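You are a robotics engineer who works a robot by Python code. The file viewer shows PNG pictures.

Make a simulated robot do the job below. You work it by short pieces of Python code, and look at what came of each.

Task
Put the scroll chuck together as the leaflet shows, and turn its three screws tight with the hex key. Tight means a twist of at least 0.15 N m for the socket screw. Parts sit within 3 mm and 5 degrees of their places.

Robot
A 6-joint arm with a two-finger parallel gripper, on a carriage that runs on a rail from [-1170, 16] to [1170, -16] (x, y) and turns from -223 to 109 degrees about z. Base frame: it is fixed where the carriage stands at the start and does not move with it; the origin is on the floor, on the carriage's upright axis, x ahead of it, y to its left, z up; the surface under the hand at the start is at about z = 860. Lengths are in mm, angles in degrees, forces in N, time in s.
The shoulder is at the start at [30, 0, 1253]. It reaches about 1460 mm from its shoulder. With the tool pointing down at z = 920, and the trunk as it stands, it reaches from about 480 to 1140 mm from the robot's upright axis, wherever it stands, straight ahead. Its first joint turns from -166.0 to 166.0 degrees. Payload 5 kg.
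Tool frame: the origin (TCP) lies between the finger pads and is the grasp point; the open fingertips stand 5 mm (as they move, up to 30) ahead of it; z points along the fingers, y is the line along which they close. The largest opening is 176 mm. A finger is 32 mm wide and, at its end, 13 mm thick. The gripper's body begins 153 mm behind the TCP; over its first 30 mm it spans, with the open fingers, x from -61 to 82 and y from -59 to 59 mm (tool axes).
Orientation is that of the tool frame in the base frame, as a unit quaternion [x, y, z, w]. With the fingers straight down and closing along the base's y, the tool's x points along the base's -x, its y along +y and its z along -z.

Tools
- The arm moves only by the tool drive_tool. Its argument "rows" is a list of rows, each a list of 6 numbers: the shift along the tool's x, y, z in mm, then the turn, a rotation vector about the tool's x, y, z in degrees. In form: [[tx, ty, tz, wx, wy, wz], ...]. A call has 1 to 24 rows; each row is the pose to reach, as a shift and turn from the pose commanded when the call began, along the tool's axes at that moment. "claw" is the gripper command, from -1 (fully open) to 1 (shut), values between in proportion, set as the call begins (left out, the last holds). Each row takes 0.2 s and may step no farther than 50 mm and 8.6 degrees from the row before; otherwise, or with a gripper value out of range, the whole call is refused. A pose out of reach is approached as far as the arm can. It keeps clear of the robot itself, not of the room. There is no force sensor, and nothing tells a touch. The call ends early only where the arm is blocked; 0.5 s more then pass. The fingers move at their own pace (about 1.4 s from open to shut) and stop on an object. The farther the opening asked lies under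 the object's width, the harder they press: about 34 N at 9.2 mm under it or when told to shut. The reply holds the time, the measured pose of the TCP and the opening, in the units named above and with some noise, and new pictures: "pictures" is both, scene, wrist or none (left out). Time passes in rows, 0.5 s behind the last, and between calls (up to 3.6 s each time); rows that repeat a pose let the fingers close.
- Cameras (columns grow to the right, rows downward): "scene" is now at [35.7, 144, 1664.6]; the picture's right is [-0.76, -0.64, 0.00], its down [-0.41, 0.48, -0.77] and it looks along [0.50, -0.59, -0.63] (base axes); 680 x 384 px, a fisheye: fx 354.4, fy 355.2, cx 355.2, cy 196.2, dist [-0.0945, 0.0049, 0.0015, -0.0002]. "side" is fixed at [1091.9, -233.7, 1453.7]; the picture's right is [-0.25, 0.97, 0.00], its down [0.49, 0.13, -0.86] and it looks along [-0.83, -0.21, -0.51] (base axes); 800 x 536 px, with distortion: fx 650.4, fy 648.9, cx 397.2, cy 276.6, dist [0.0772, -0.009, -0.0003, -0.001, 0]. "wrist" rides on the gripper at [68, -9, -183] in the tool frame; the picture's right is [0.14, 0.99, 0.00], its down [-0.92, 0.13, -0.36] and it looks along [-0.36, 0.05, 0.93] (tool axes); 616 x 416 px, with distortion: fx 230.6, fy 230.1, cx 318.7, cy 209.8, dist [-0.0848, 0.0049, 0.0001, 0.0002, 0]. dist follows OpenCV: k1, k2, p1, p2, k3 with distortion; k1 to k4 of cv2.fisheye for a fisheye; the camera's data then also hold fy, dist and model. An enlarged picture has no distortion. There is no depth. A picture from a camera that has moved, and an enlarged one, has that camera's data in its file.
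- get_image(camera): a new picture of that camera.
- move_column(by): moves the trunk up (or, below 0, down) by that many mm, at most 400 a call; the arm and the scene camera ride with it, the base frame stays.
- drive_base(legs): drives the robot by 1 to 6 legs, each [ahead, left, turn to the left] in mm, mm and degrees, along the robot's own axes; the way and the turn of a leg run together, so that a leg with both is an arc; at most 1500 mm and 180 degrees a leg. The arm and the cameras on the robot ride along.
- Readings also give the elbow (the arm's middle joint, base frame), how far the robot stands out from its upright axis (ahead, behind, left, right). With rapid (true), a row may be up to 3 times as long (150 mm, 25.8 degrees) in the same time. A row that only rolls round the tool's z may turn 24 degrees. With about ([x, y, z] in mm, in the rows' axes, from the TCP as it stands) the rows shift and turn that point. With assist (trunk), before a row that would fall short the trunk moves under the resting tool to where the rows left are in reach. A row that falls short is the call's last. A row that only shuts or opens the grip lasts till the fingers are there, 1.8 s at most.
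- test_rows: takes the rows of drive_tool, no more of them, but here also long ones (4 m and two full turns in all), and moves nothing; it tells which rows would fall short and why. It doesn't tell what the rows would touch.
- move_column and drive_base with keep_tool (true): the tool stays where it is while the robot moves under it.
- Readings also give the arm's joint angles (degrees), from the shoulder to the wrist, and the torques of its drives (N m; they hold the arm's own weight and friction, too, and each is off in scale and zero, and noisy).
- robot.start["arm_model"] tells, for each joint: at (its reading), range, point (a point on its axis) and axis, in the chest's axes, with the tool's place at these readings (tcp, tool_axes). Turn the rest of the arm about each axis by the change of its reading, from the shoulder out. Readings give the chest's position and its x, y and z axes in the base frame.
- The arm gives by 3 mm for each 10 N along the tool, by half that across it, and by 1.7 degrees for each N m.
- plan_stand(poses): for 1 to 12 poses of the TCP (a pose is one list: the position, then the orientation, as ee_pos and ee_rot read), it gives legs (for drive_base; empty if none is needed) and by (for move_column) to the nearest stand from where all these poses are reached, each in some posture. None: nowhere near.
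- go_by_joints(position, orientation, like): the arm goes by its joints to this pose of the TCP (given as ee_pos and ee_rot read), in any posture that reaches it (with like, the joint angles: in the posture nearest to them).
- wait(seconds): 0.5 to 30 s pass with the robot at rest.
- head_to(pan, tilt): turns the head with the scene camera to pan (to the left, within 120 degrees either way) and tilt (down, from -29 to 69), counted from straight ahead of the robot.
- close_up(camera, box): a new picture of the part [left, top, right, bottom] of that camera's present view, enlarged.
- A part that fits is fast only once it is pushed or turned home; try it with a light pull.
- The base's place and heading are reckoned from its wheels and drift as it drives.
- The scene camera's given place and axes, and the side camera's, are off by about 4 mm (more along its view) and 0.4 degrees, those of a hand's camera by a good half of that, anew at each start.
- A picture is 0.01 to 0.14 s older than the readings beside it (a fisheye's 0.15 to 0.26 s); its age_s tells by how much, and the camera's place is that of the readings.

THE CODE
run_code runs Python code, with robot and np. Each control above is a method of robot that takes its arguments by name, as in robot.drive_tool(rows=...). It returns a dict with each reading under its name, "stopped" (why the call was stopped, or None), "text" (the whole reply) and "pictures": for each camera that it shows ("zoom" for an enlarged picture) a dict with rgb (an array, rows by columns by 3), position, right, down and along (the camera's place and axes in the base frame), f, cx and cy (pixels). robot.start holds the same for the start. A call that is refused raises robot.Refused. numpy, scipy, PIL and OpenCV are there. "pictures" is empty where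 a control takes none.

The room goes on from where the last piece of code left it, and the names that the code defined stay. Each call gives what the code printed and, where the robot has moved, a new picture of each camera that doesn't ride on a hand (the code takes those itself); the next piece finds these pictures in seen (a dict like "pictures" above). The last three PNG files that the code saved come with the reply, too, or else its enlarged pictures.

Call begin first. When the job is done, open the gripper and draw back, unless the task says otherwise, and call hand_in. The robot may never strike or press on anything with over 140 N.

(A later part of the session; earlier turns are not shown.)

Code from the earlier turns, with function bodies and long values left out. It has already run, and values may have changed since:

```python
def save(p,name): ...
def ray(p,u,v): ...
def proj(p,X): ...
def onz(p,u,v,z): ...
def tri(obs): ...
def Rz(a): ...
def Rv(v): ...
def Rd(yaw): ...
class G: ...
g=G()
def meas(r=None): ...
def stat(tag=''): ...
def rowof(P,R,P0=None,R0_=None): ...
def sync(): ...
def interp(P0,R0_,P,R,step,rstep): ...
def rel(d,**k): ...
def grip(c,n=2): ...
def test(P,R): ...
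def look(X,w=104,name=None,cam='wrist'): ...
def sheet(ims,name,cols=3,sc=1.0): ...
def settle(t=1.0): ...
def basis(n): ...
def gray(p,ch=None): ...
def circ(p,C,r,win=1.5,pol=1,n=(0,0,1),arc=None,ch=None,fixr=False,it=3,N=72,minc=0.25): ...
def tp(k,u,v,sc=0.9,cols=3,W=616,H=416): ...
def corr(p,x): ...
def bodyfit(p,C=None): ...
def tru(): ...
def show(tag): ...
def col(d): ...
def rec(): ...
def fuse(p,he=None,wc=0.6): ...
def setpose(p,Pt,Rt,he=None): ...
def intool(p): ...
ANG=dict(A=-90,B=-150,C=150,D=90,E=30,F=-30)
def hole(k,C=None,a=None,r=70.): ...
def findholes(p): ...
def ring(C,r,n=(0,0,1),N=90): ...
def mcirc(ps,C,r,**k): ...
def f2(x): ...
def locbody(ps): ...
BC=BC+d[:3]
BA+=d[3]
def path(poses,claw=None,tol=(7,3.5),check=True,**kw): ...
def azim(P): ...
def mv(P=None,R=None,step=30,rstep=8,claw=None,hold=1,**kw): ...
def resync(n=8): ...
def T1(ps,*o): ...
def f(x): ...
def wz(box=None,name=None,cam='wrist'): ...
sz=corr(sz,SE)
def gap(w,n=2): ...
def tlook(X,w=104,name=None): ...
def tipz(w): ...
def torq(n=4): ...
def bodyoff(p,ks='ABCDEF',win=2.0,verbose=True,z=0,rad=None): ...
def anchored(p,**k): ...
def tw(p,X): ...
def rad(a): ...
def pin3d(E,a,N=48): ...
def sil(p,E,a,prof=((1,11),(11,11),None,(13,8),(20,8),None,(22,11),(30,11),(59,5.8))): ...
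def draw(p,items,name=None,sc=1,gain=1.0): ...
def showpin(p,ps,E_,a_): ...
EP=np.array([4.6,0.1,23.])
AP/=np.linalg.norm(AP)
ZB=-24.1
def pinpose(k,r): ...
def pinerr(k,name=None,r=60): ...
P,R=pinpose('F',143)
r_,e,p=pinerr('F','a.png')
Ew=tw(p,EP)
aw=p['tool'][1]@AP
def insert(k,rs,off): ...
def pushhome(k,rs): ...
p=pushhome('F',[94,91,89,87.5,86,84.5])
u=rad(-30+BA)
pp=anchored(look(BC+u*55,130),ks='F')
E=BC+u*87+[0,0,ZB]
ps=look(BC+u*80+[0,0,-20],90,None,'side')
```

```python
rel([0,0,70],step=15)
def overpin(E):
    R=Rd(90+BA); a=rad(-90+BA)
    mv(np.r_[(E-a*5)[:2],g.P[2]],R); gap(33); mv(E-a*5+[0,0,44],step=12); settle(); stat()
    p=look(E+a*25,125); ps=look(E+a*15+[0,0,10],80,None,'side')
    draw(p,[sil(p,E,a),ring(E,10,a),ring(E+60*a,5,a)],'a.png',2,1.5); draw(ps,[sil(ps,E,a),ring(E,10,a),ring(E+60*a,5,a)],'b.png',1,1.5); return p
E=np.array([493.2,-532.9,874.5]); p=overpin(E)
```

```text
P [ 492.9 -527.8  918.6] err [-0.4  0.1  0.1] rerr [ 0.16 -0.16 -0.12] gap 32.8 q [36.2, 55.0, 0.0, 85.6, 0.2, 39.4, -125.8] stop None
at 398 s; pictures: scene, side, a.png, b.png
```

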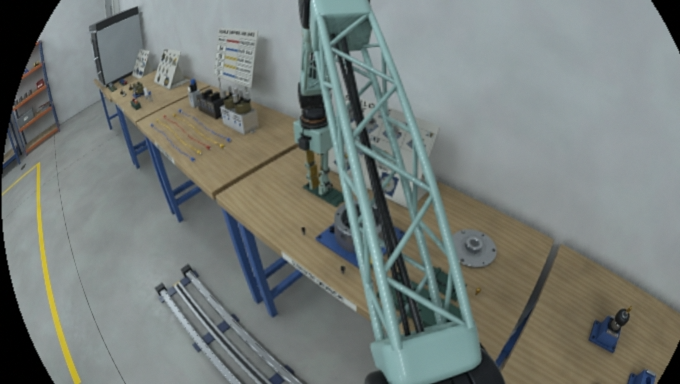

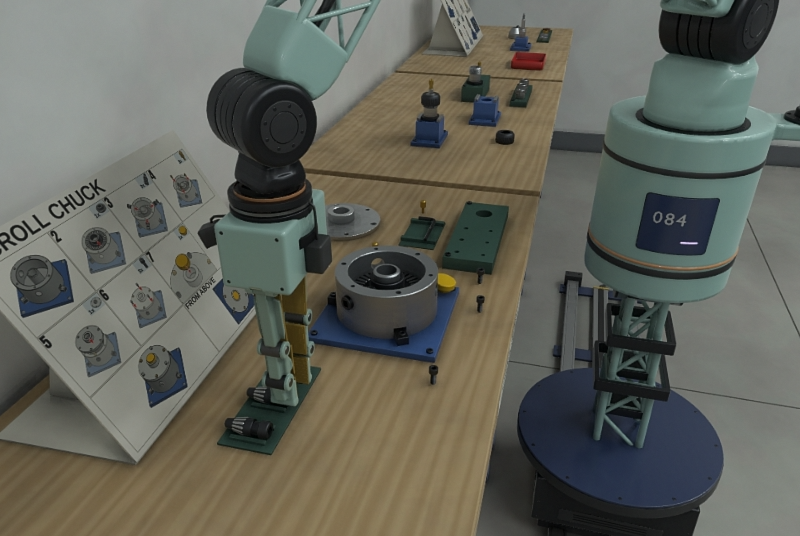

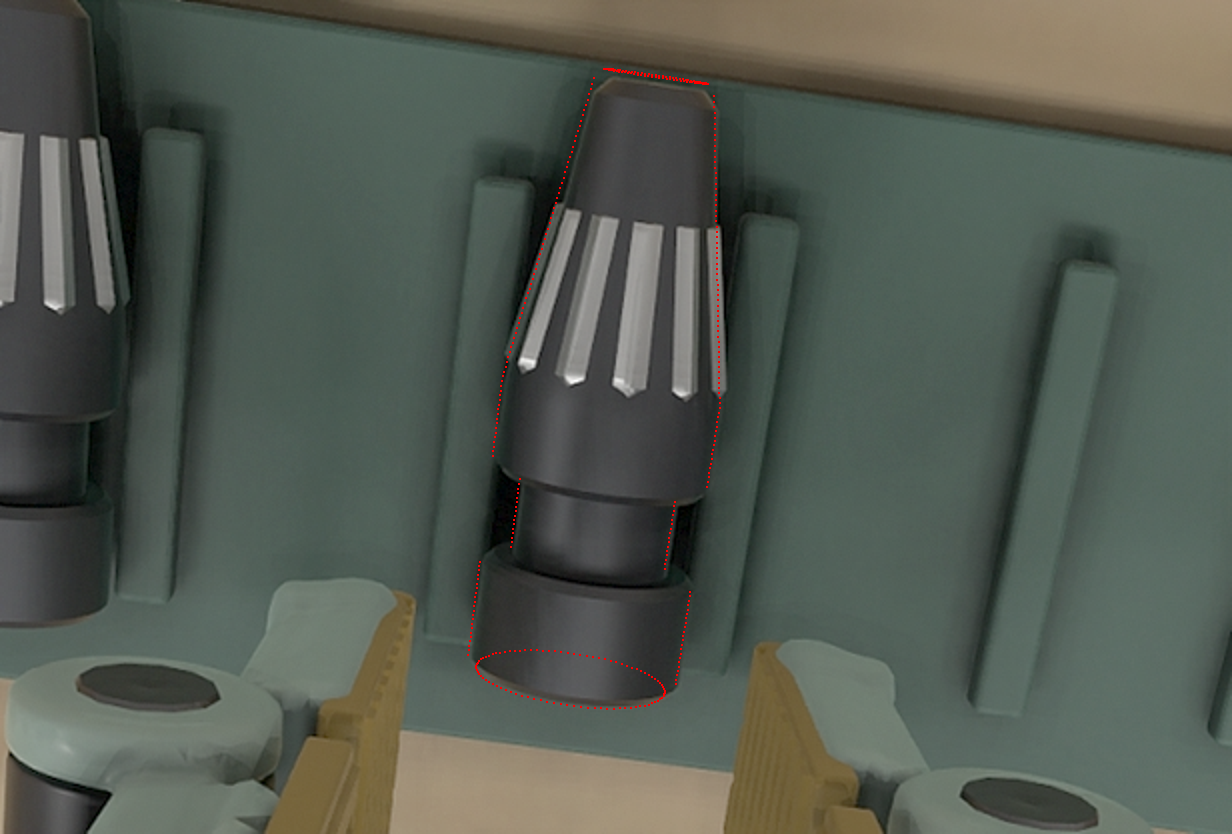

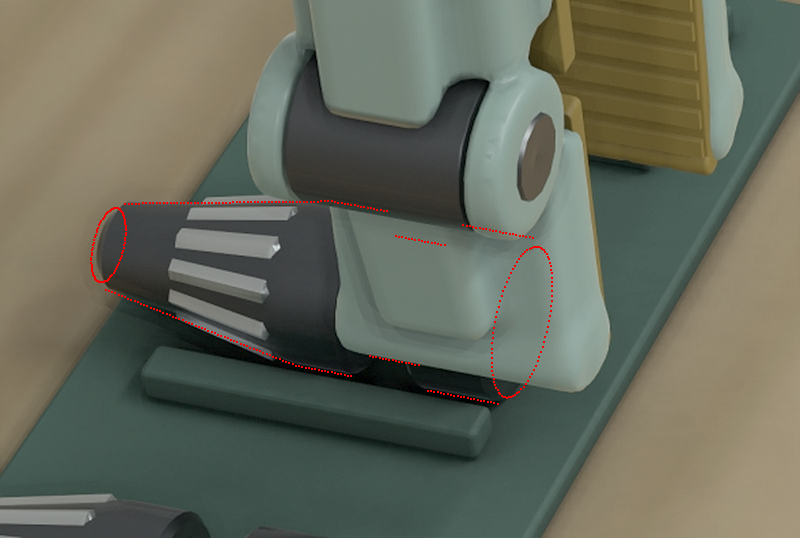

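```python
def takepin():
    mv([g.P[0],g.P[1],897.6],step=6,hold=2); settle(0.5); stat()
    gap(24); grip(1); stat('closed'); rel([0,0,30],step=6); settle(); stat('lifted')
    p=tlook([32,0,23],135); ps=look(g.P+rad(-91)*25+[0,0,-20],80,None,'side'); showpin(p,ps,EP,AP); return p,ps
p,ps=takepin()
```

```text
P [ 494.6 -527.8  898.5] err [1.3 0.1 0.9] rerr [ 0.16 -0.16 -0.12] gap 32.8 q [36.1, 56.4, 0.0, 85.4, 0.2, 38.2, -125.7] stop None
closed P [ 494.3 -527.   898.1] err [1.  0.9 0.5] rerr [ 0.16 -0.    0.04] gap 21.9 q [36.2, 56.4, 0.0, 85.3, 0.3, 38.4, -125.9] stop None
lifted P [ 493.5 -528.   928.1] err [ 0.2 -0.1  0.5] rerr [ 0.24 -0.08  0.04] gap 21.9 q [36.2, 54.5, 0.0, 85.2, 0.4, 40.4, -126.1] stop None
at 405 s; pictures: scene, side, a.png, b.png
```

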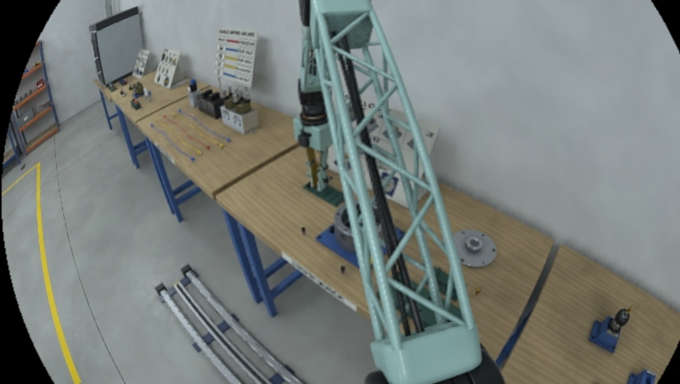

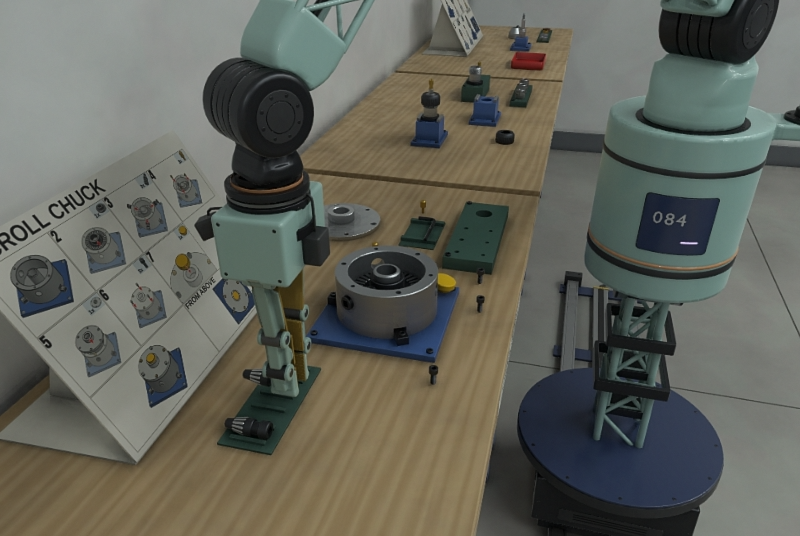

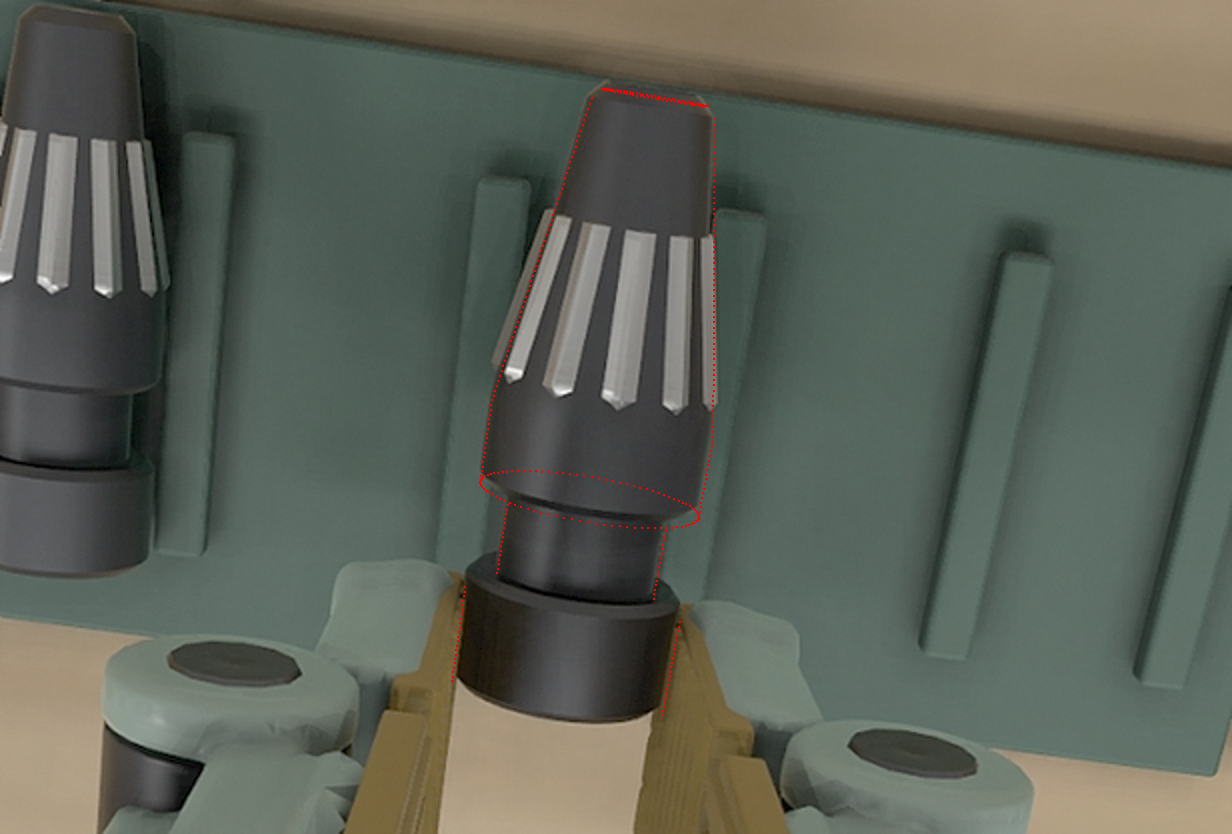

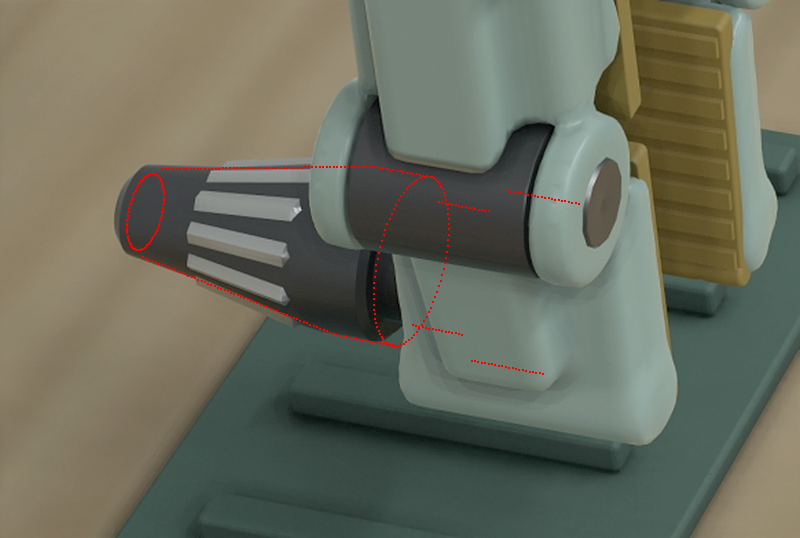

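```python
EP=np.array([5.6,0.1,23.2]); AP=np.array([1,0.015,0]); AP/=np.linalg.norm(AP)
def tobore(k):
    mv([g.P[0],g.P[1],1020],step=20)
    P,R=pinpose(k,150); mv([P[0],P[1],1020],R); mv(P,step=10); P,R=pinpose(k,143); mv(P,step=6); settle()
    r_,e,p=pinerr(k,'a.png'); u=rad(ANG[k]+BA)
    ps=look(BC+u*100+[0,0,-20],90,None,'side'); Ew=tw(p,EP);aw=p['tool'][1]@AP
    draw(ps,[sil(ps,Ew,aw),ring(Ew+60*aw,5,aw),ring(BC+u*79.5+[0,0,ZB],11.4,aw)],'b.png',1,1.5); return e
e=tobore('D')
```

```text
D end r 143.2  side -1.01  up 0.62 lag 0.20612684670769318 gap 21.9 [0.71, -49.67, 2.49, -6.92, -0.16, -0.98, -0.21]
at 413 s; pictures: scene, side, a.png, b.png
```

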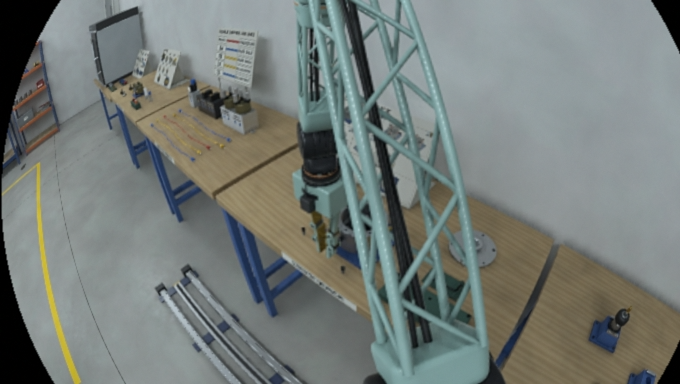

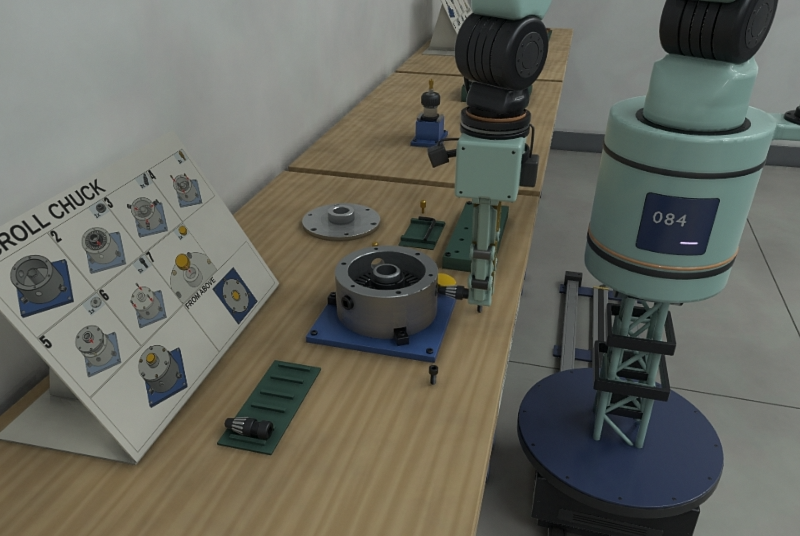

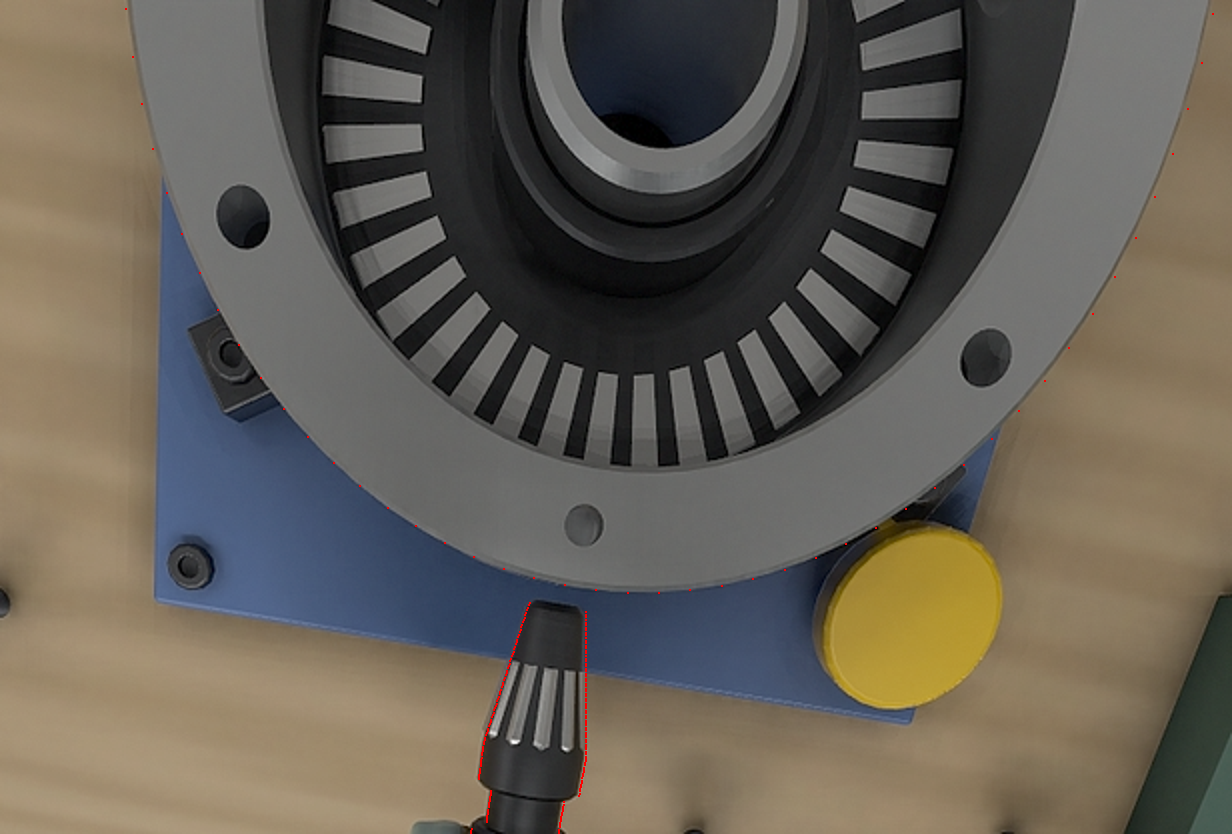

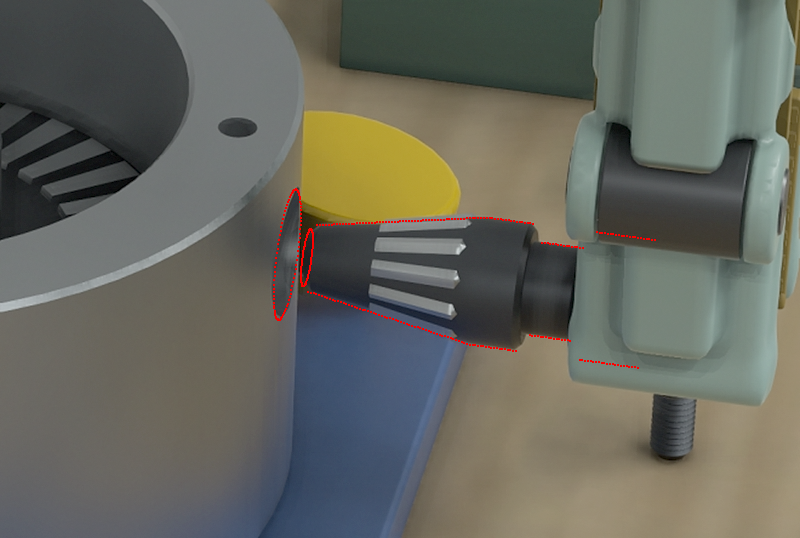

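```python
def finishpin(k,e):
    off=insert(k,[130,121,114,110,106,100,94],-0.7*e)
    r_,e,p=pinerr(k)
    if r_>96: raise RuntimeError('not in')
    p=pushhome(k,[94,91,88.5,86.5,84.8])
    u=rad(ANG[k]+BA); rel(u*12,step=4); pp=anchored(look(BC+u*55,130),ks=k); E=BC+u*86.3+[0,0,ZB]
    draw(pp,[sil(pp,E,-u),ring(BC+[0,0,-14],27),ring(E,10,u)],'a.png',2,1.8); ps=look(BC+u*80+[0,0,-20],90,None,'side'); draw(ps,[ring(E,10,u)],'b.png',1,1.5)
finishpin('D',e)
```

```text
D end r 130.4  side -0.07  up 0.56 lag 0.41652129270314314 gap 21.9 [0.6, -48.58, 1.48, -6.44, 0.15, -0.99, -0.21]
D end r 122.4  side 0.47  up 0.23 lag 1.421844194730041 gap 21.9 [0.04, -49.67, 1.19, -5.79, 0.09, -0.81, -0.18]
D end r 114.4  side -0.65  up -0.08 lag 0.4155133199699471 gap 21.9 [-0.18, -49.74, 1.17, -6.34, -0.1, -0.99, -0.38]
D end r 110.8  side -0.13  up -0.48 lag 0.8840018937775567 gap 21.9 [0.57, -49.42, 1.86, -7.72, -0.05, -1.32, -0.18]
D end r 106.6  side 0.03  up -0.30 lag 0.6118667747355857 gap 21.9 [0.08, -49.86, 1.45, -5.65, 0.1, -1.0, -0.29]
D end r 101.3  side 0.08  up 0.27 lag 1.3185563198659134 gap 21.9 [1.22, -49.25, 0.83, -5.84, -0.16, -0.96, -0.24]
D end r 95.1  side -0.19  up -0.18 lag 1.1219225041946606 gap 21.9 [0.87, -50.5, 1.27, -7.99, -0.24, -1.38, -0.19]
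D end r 95.1  side -0.19  up -0.19 lag 1.1230337234223842 gap 21.9 [0.87, -50.5, 1.27, -7.99, -0.24, -1.38, -0.19]
push 94 edge at 94.67 [-0.21, -50.28, 2.15, -5.66, 0.06, -1.0, -0.25]
push 91 edge at 91.7 [0.85, -50.83, 0.65, -6.48, -0.16, -1.12, -0.05]
push 88.5 edge at 88.93 [1.54, -50.12, 2.06, -6.87, -0.06, -1.09, -0.18]
push 86.5 edge at 87.49 [0.41, -50.33, 2.37, -7.1, 0.03, -0.83, -0.16]
push 84.8 edge at 85.67 [1.58, -50.93, 2.08, -8.12, -0.37, -1.81, -0.12]
body offset D [-0.24  0.36  0.  ] 0.0
at 431 s; pictures: scene, side, a.png, b.png
```

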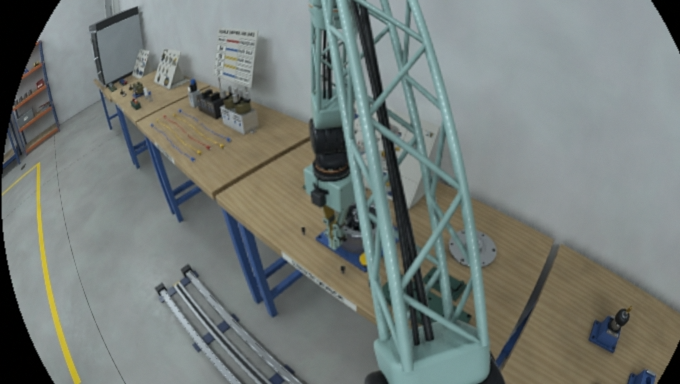

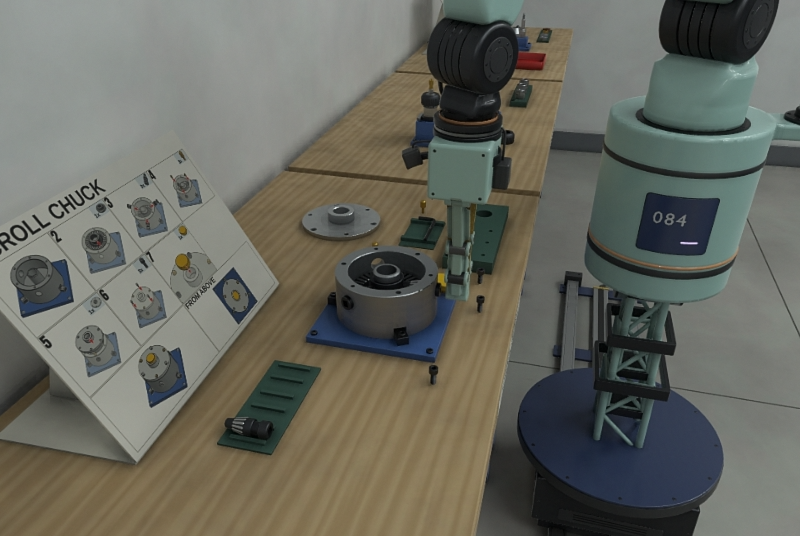

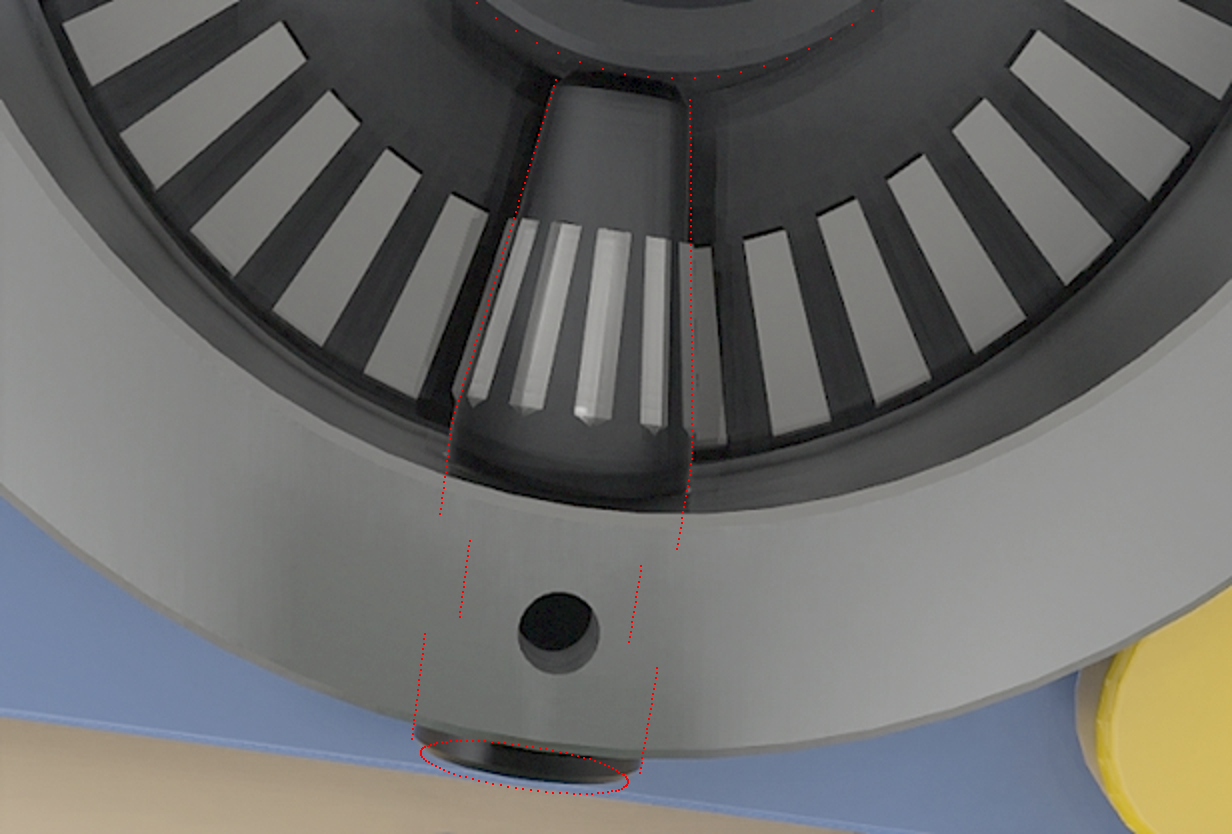

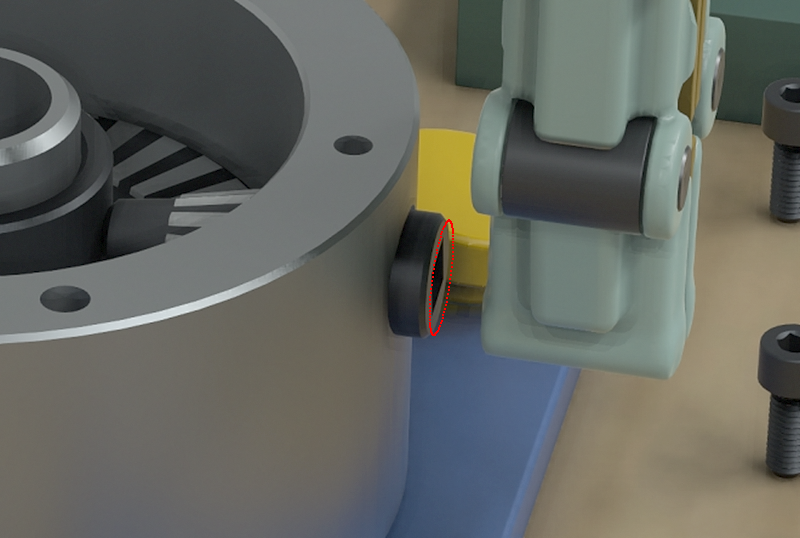

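```python
rel([0,0,85],step=15); gap(120)
VA=[]
for P,yaw in (([160,-470,1020],-90),([170,-530,1010],0),([150,-560,1010],60)):
    mv(P,Rd(yaw)); settle(); stat(); VA.append(look([130,-520,890],230))
sheet(VA,'a.png',2,1.3)
```

```text
P [ 161.3 -469.8 1020. ] err [1.3 0.2 0. ] rerr [ 0.08 -0.24  0.16] gap 119.6 q [50.6, 32.8, 0.0, 125.2, 0.6, 21.9, 38.4] stop None
 P [ 170.4 -531.  1010.8] err [ 0.4 -1.   0.8] rerr [0. 0. 0.] gap 119.6 q [53.3, 36.2, 0.0, 118.3, 0.1, 25.6, -53.7] stop None
 P [ 149.7 -560.2 1010.5] err [-0.3 -0.2  0.5] rerr [0.  0.  0.1] gap 119.6 q [56.0, 36.8, 0.0, 116.6, 0.1, 26.7, -116.6] stop None
at 447 s; pictures: scene, side, a.png
```

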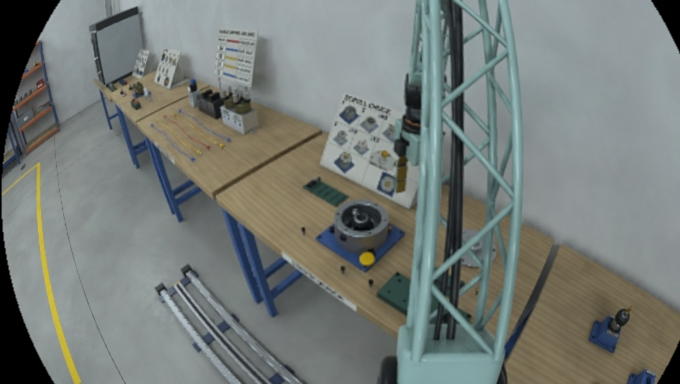

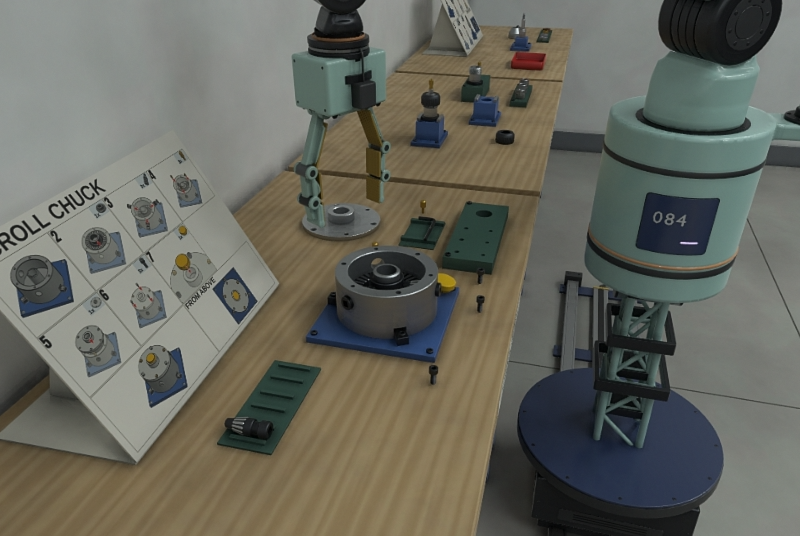

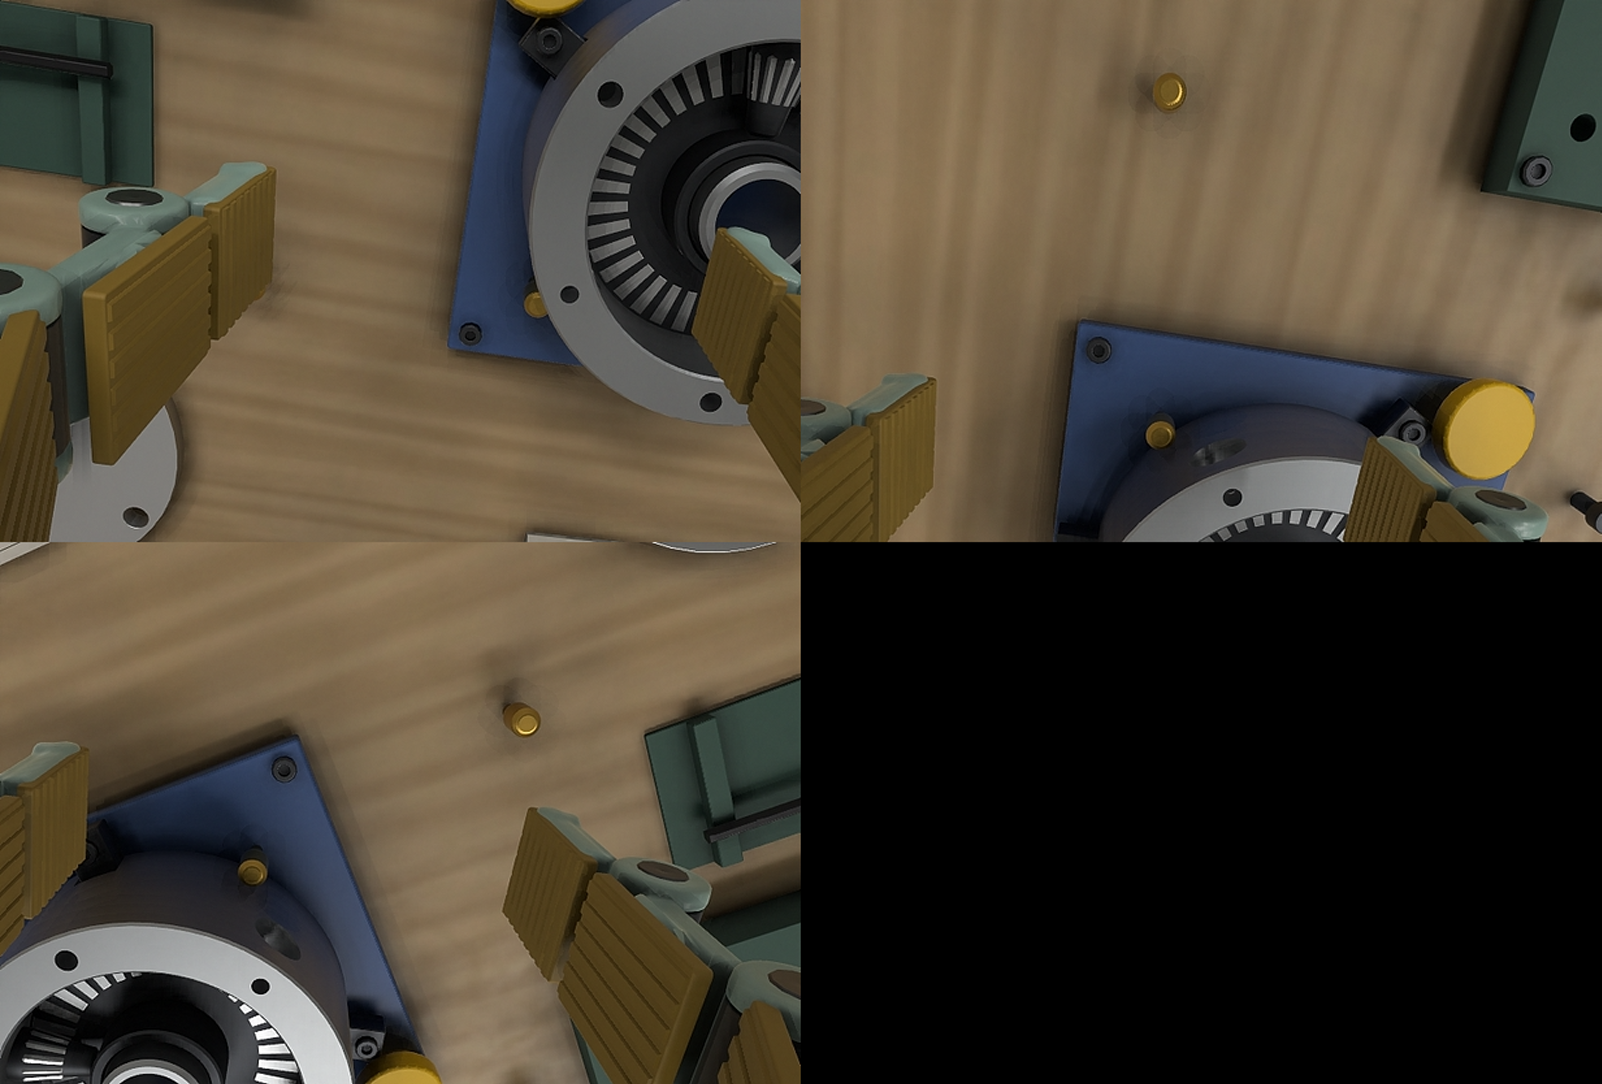

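```python
T=lambda k,u,v:(VA[k],*tp(k,u,v,1.3,2))
pA,e=tri([T(0,537,303),T(1,1160,434),T(2,254,872)]);print(pA,e,np.linalg.norm((pA-BC)[:2]),np.degrees(np.arctan2(*(pA-BC)[[1,0]])))
pB,e=tri([T(1,1171,91),T(2,526,722)]);print(pB,e)
cap,e=tri([T(1,1489,428),(sz,569,219)]);print('cap',cap,e)
ps=wz([403,193,443,220],None,'side'); pC=onz(ps,400,160,892); print(pC)
save(ps,'a.png'); look(pA,60,'b.png'); look(pB,60,'c.png');
```

```text
[ 187.72 -522.96  899.35] [0.3  0.42 0.14] 89.05300946080452 -138.26809257486445
[  64.33 -536.68  885.77] [0.03 0.03]
cap [ 170.18 -388.29  888.93] [1.18 1.18]
[-141.94 -489.76  892.  ]
at 447 s; pictures: a.png, b.png, c.png
```

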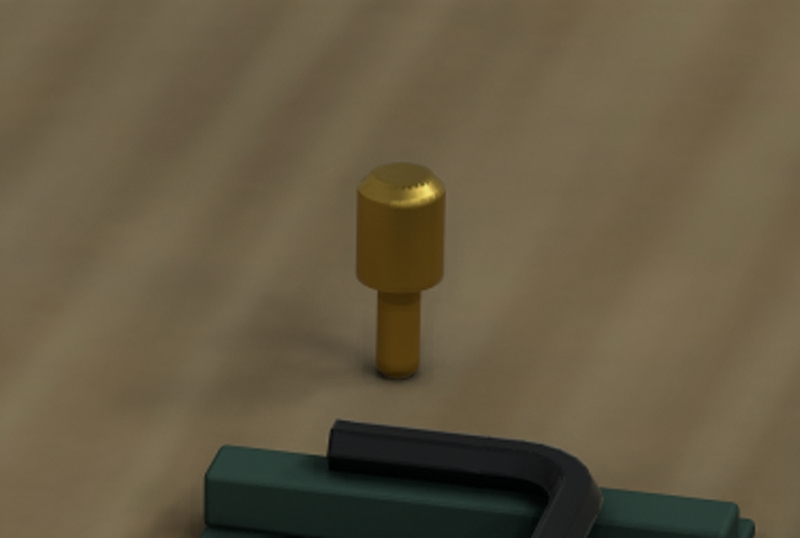

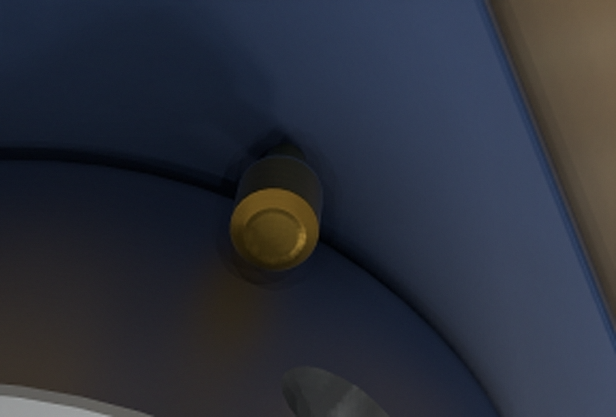

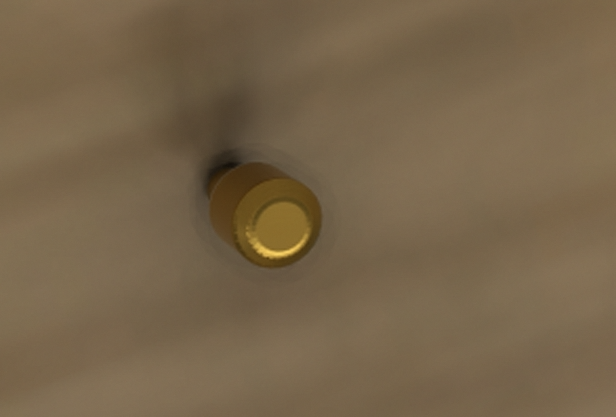

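```python
def zat(p,u,v,X):
    o,d=ray(p,u,v); t=((np.array(X)[:2]-o[:2])@d[:2])/(d[:2]@d[:2]); return o+d*t
B=onz(ps,398,369,860); sc=((B-ps['position'])@ps['along'])/ps['f']; print(B,sc,ps['f'])
print('top',zat(ps,402,176,B),'cyl top',zat(ps,401,188,B),'head bottom',zat(ps,400,275,B),'head d',88*sc,'shank d',43*sc)
pC=np.r_[B[:2],886.]
p=look(pB,60); print(circ(p,pB-[0,0,2],5,1.5,pol=-1,ch=[1,0.5,-2]),circ(p,pB,3,1,pol=-1))
mv([g.P[0],g.P[1],1030]); mv([300,-480,1030],Rd(89))
E=np.array([553.2,-533.8,874.5]); p=overpin(E)
```

```text
[-144.22 -489.91  860.  ] 0.13651454192322054 10186.2
top [-144.22 -489.91  888.65] cyl top [-144.2  -490.01  886.89] head bottom [-144.22 -489.9   874.03] head d 12.013279689243408 shank d 5.870125302698483
(array([  64.05, -536.49,  883.77]), np.float64(6.073347258788718), 0.039190706797074704, 0.9305555555555556) (array([  64.06, -535.9 ,  885.77]), np.float64(3.673810630130313), 0.08508943239536548, 0.7638888888888888)
 P [ 553.3 -528.9  919.7] err [ 0.  -0.1  1.2] rerr [ 0.08 -0.08  0.2 ] gap 33.1 q [34.1, 58.4, 0.0, 76.5, 0.2, 45.1, -123.8] stop None
at 457 s; pictures: scene, side, a.png, b.png
```

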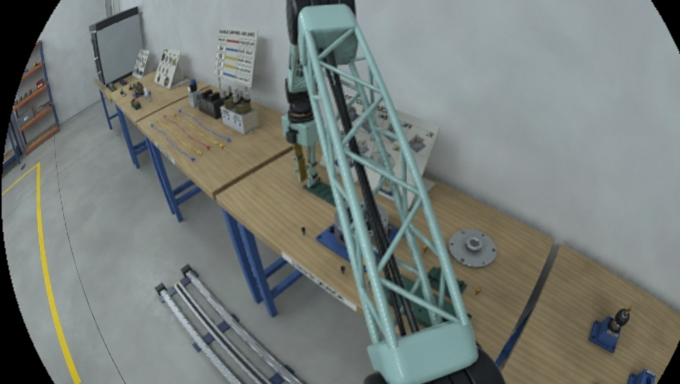

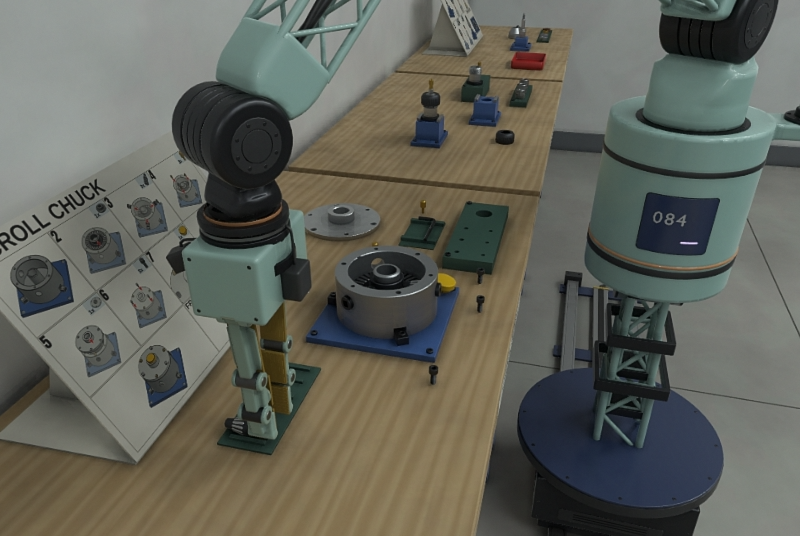

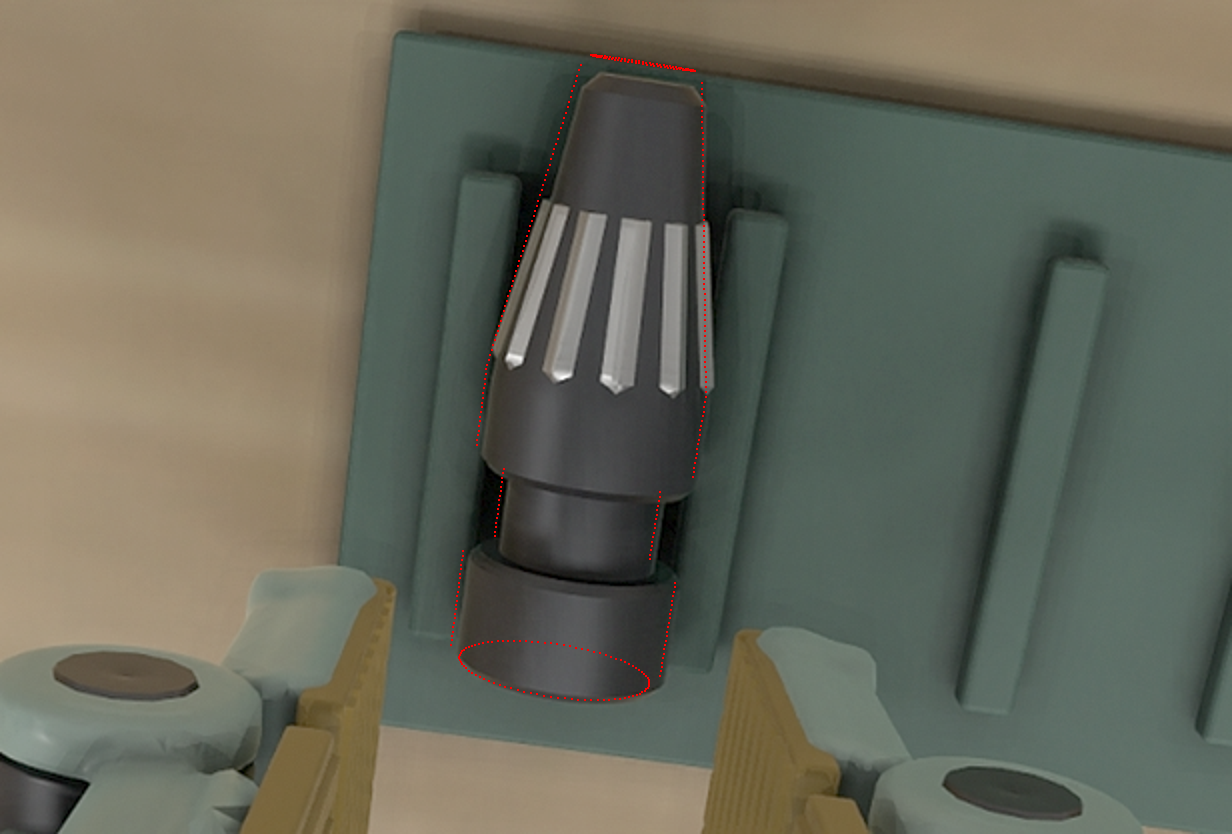

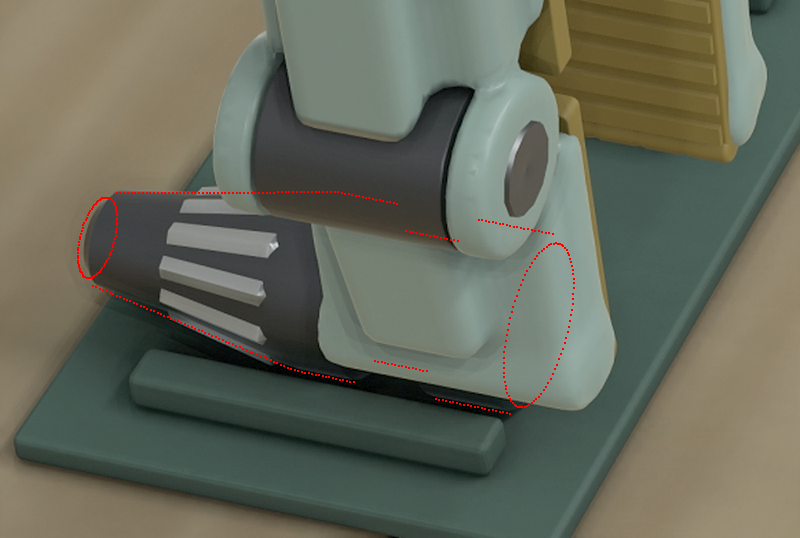

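```python
EP=np.array([5.,0.1,23.2]); p,ps=takepin()
```

```text
P [ 553.4 -529.3  898.7] err [ 0.1 -0.5  1.1] rerr [ 0.08 -0.08  0.2 ] gap 33.1 q [34.1, 59.6, 0.0, 76.6, 0.2, 43.8, -123.8] stop None
closed P [ 553.4 -529.3  898.6] err [ 0.1 -0.5  1. ] rerr [ 0.16 -0.    0.12] gap 21.6 q [34.1, 59.6, 0.0, 76.6, 0.2, 43.8, -123.8] stop None
lifted P [ 553.  -527.7  928.4] err [-0.3  1.1  0.8] rerr [ 0.08 -0.08  0.2 ] gap 21.6 q [34.1, 57.9, 0.0, 76.5, 0.2, 45.7, -123.8] stop None
at 462 s; pictures: scene, side, a.png, b.png
```

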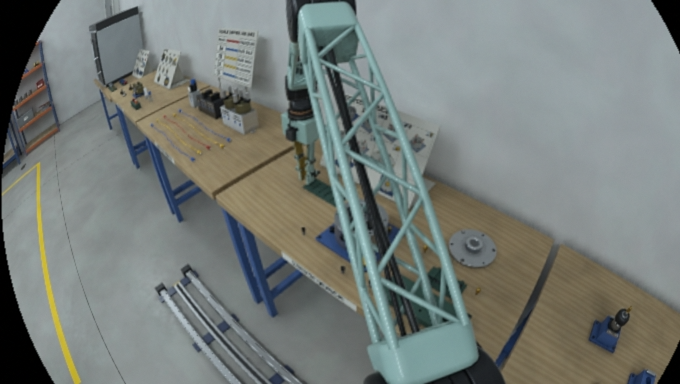

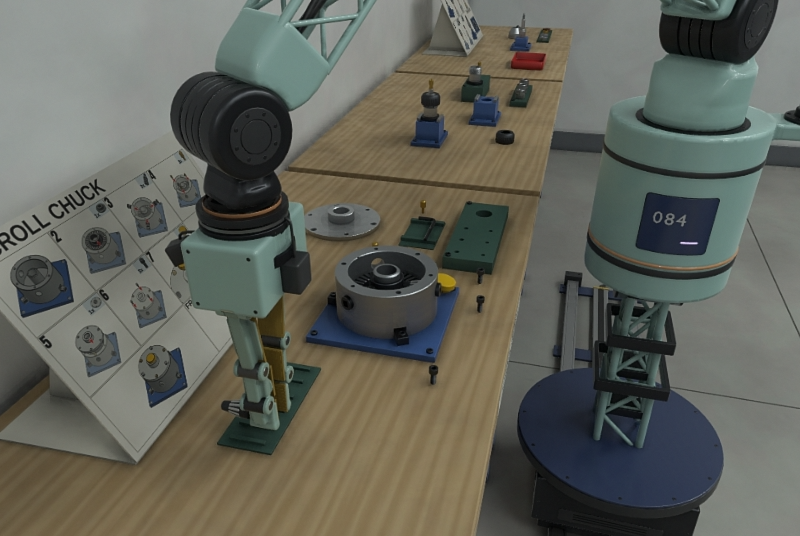

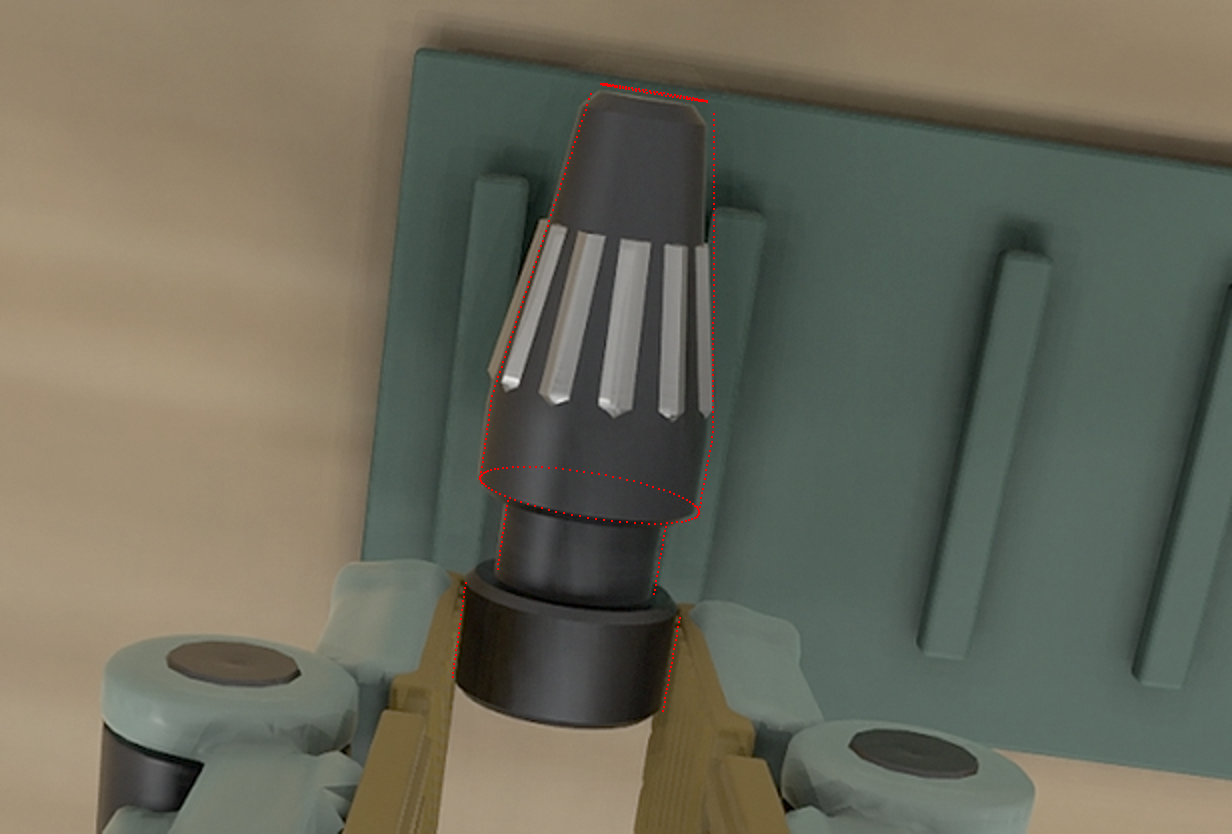

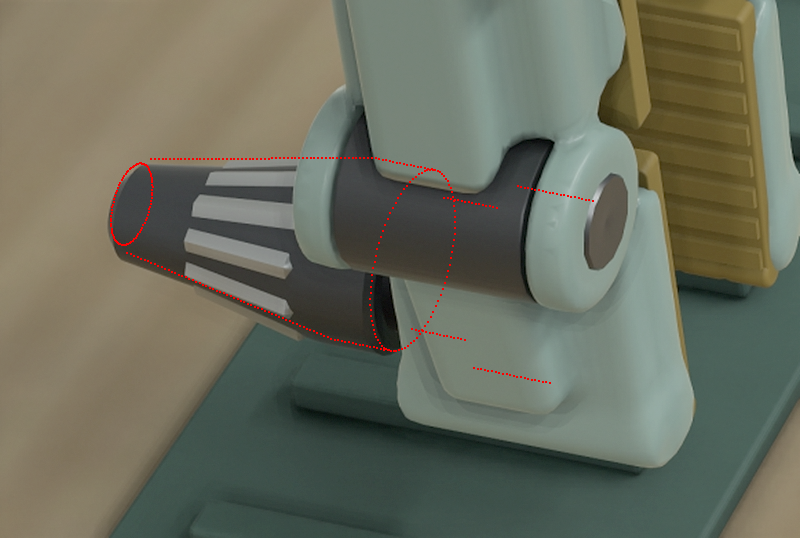

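```python
EP=np.array([4.8,0.1,23.6]); AP=np.array([1,0.006,0]); AP/=np.linalg.norm(AP)
mv([g.P[0],g.P[1],1020],step=20); mv([400,-480,1020],Rd(0))
e=tobore('B')
```

```text
B end r 142.1  side -0.55  up 0.37 lag -0.8839810534789797 gap 21.6 [1.4, -52.24, 2.42, -9.02, 0.03, -0.71, -0.17]
at 476 s; pictures: scene, side, a.png, b.png
```

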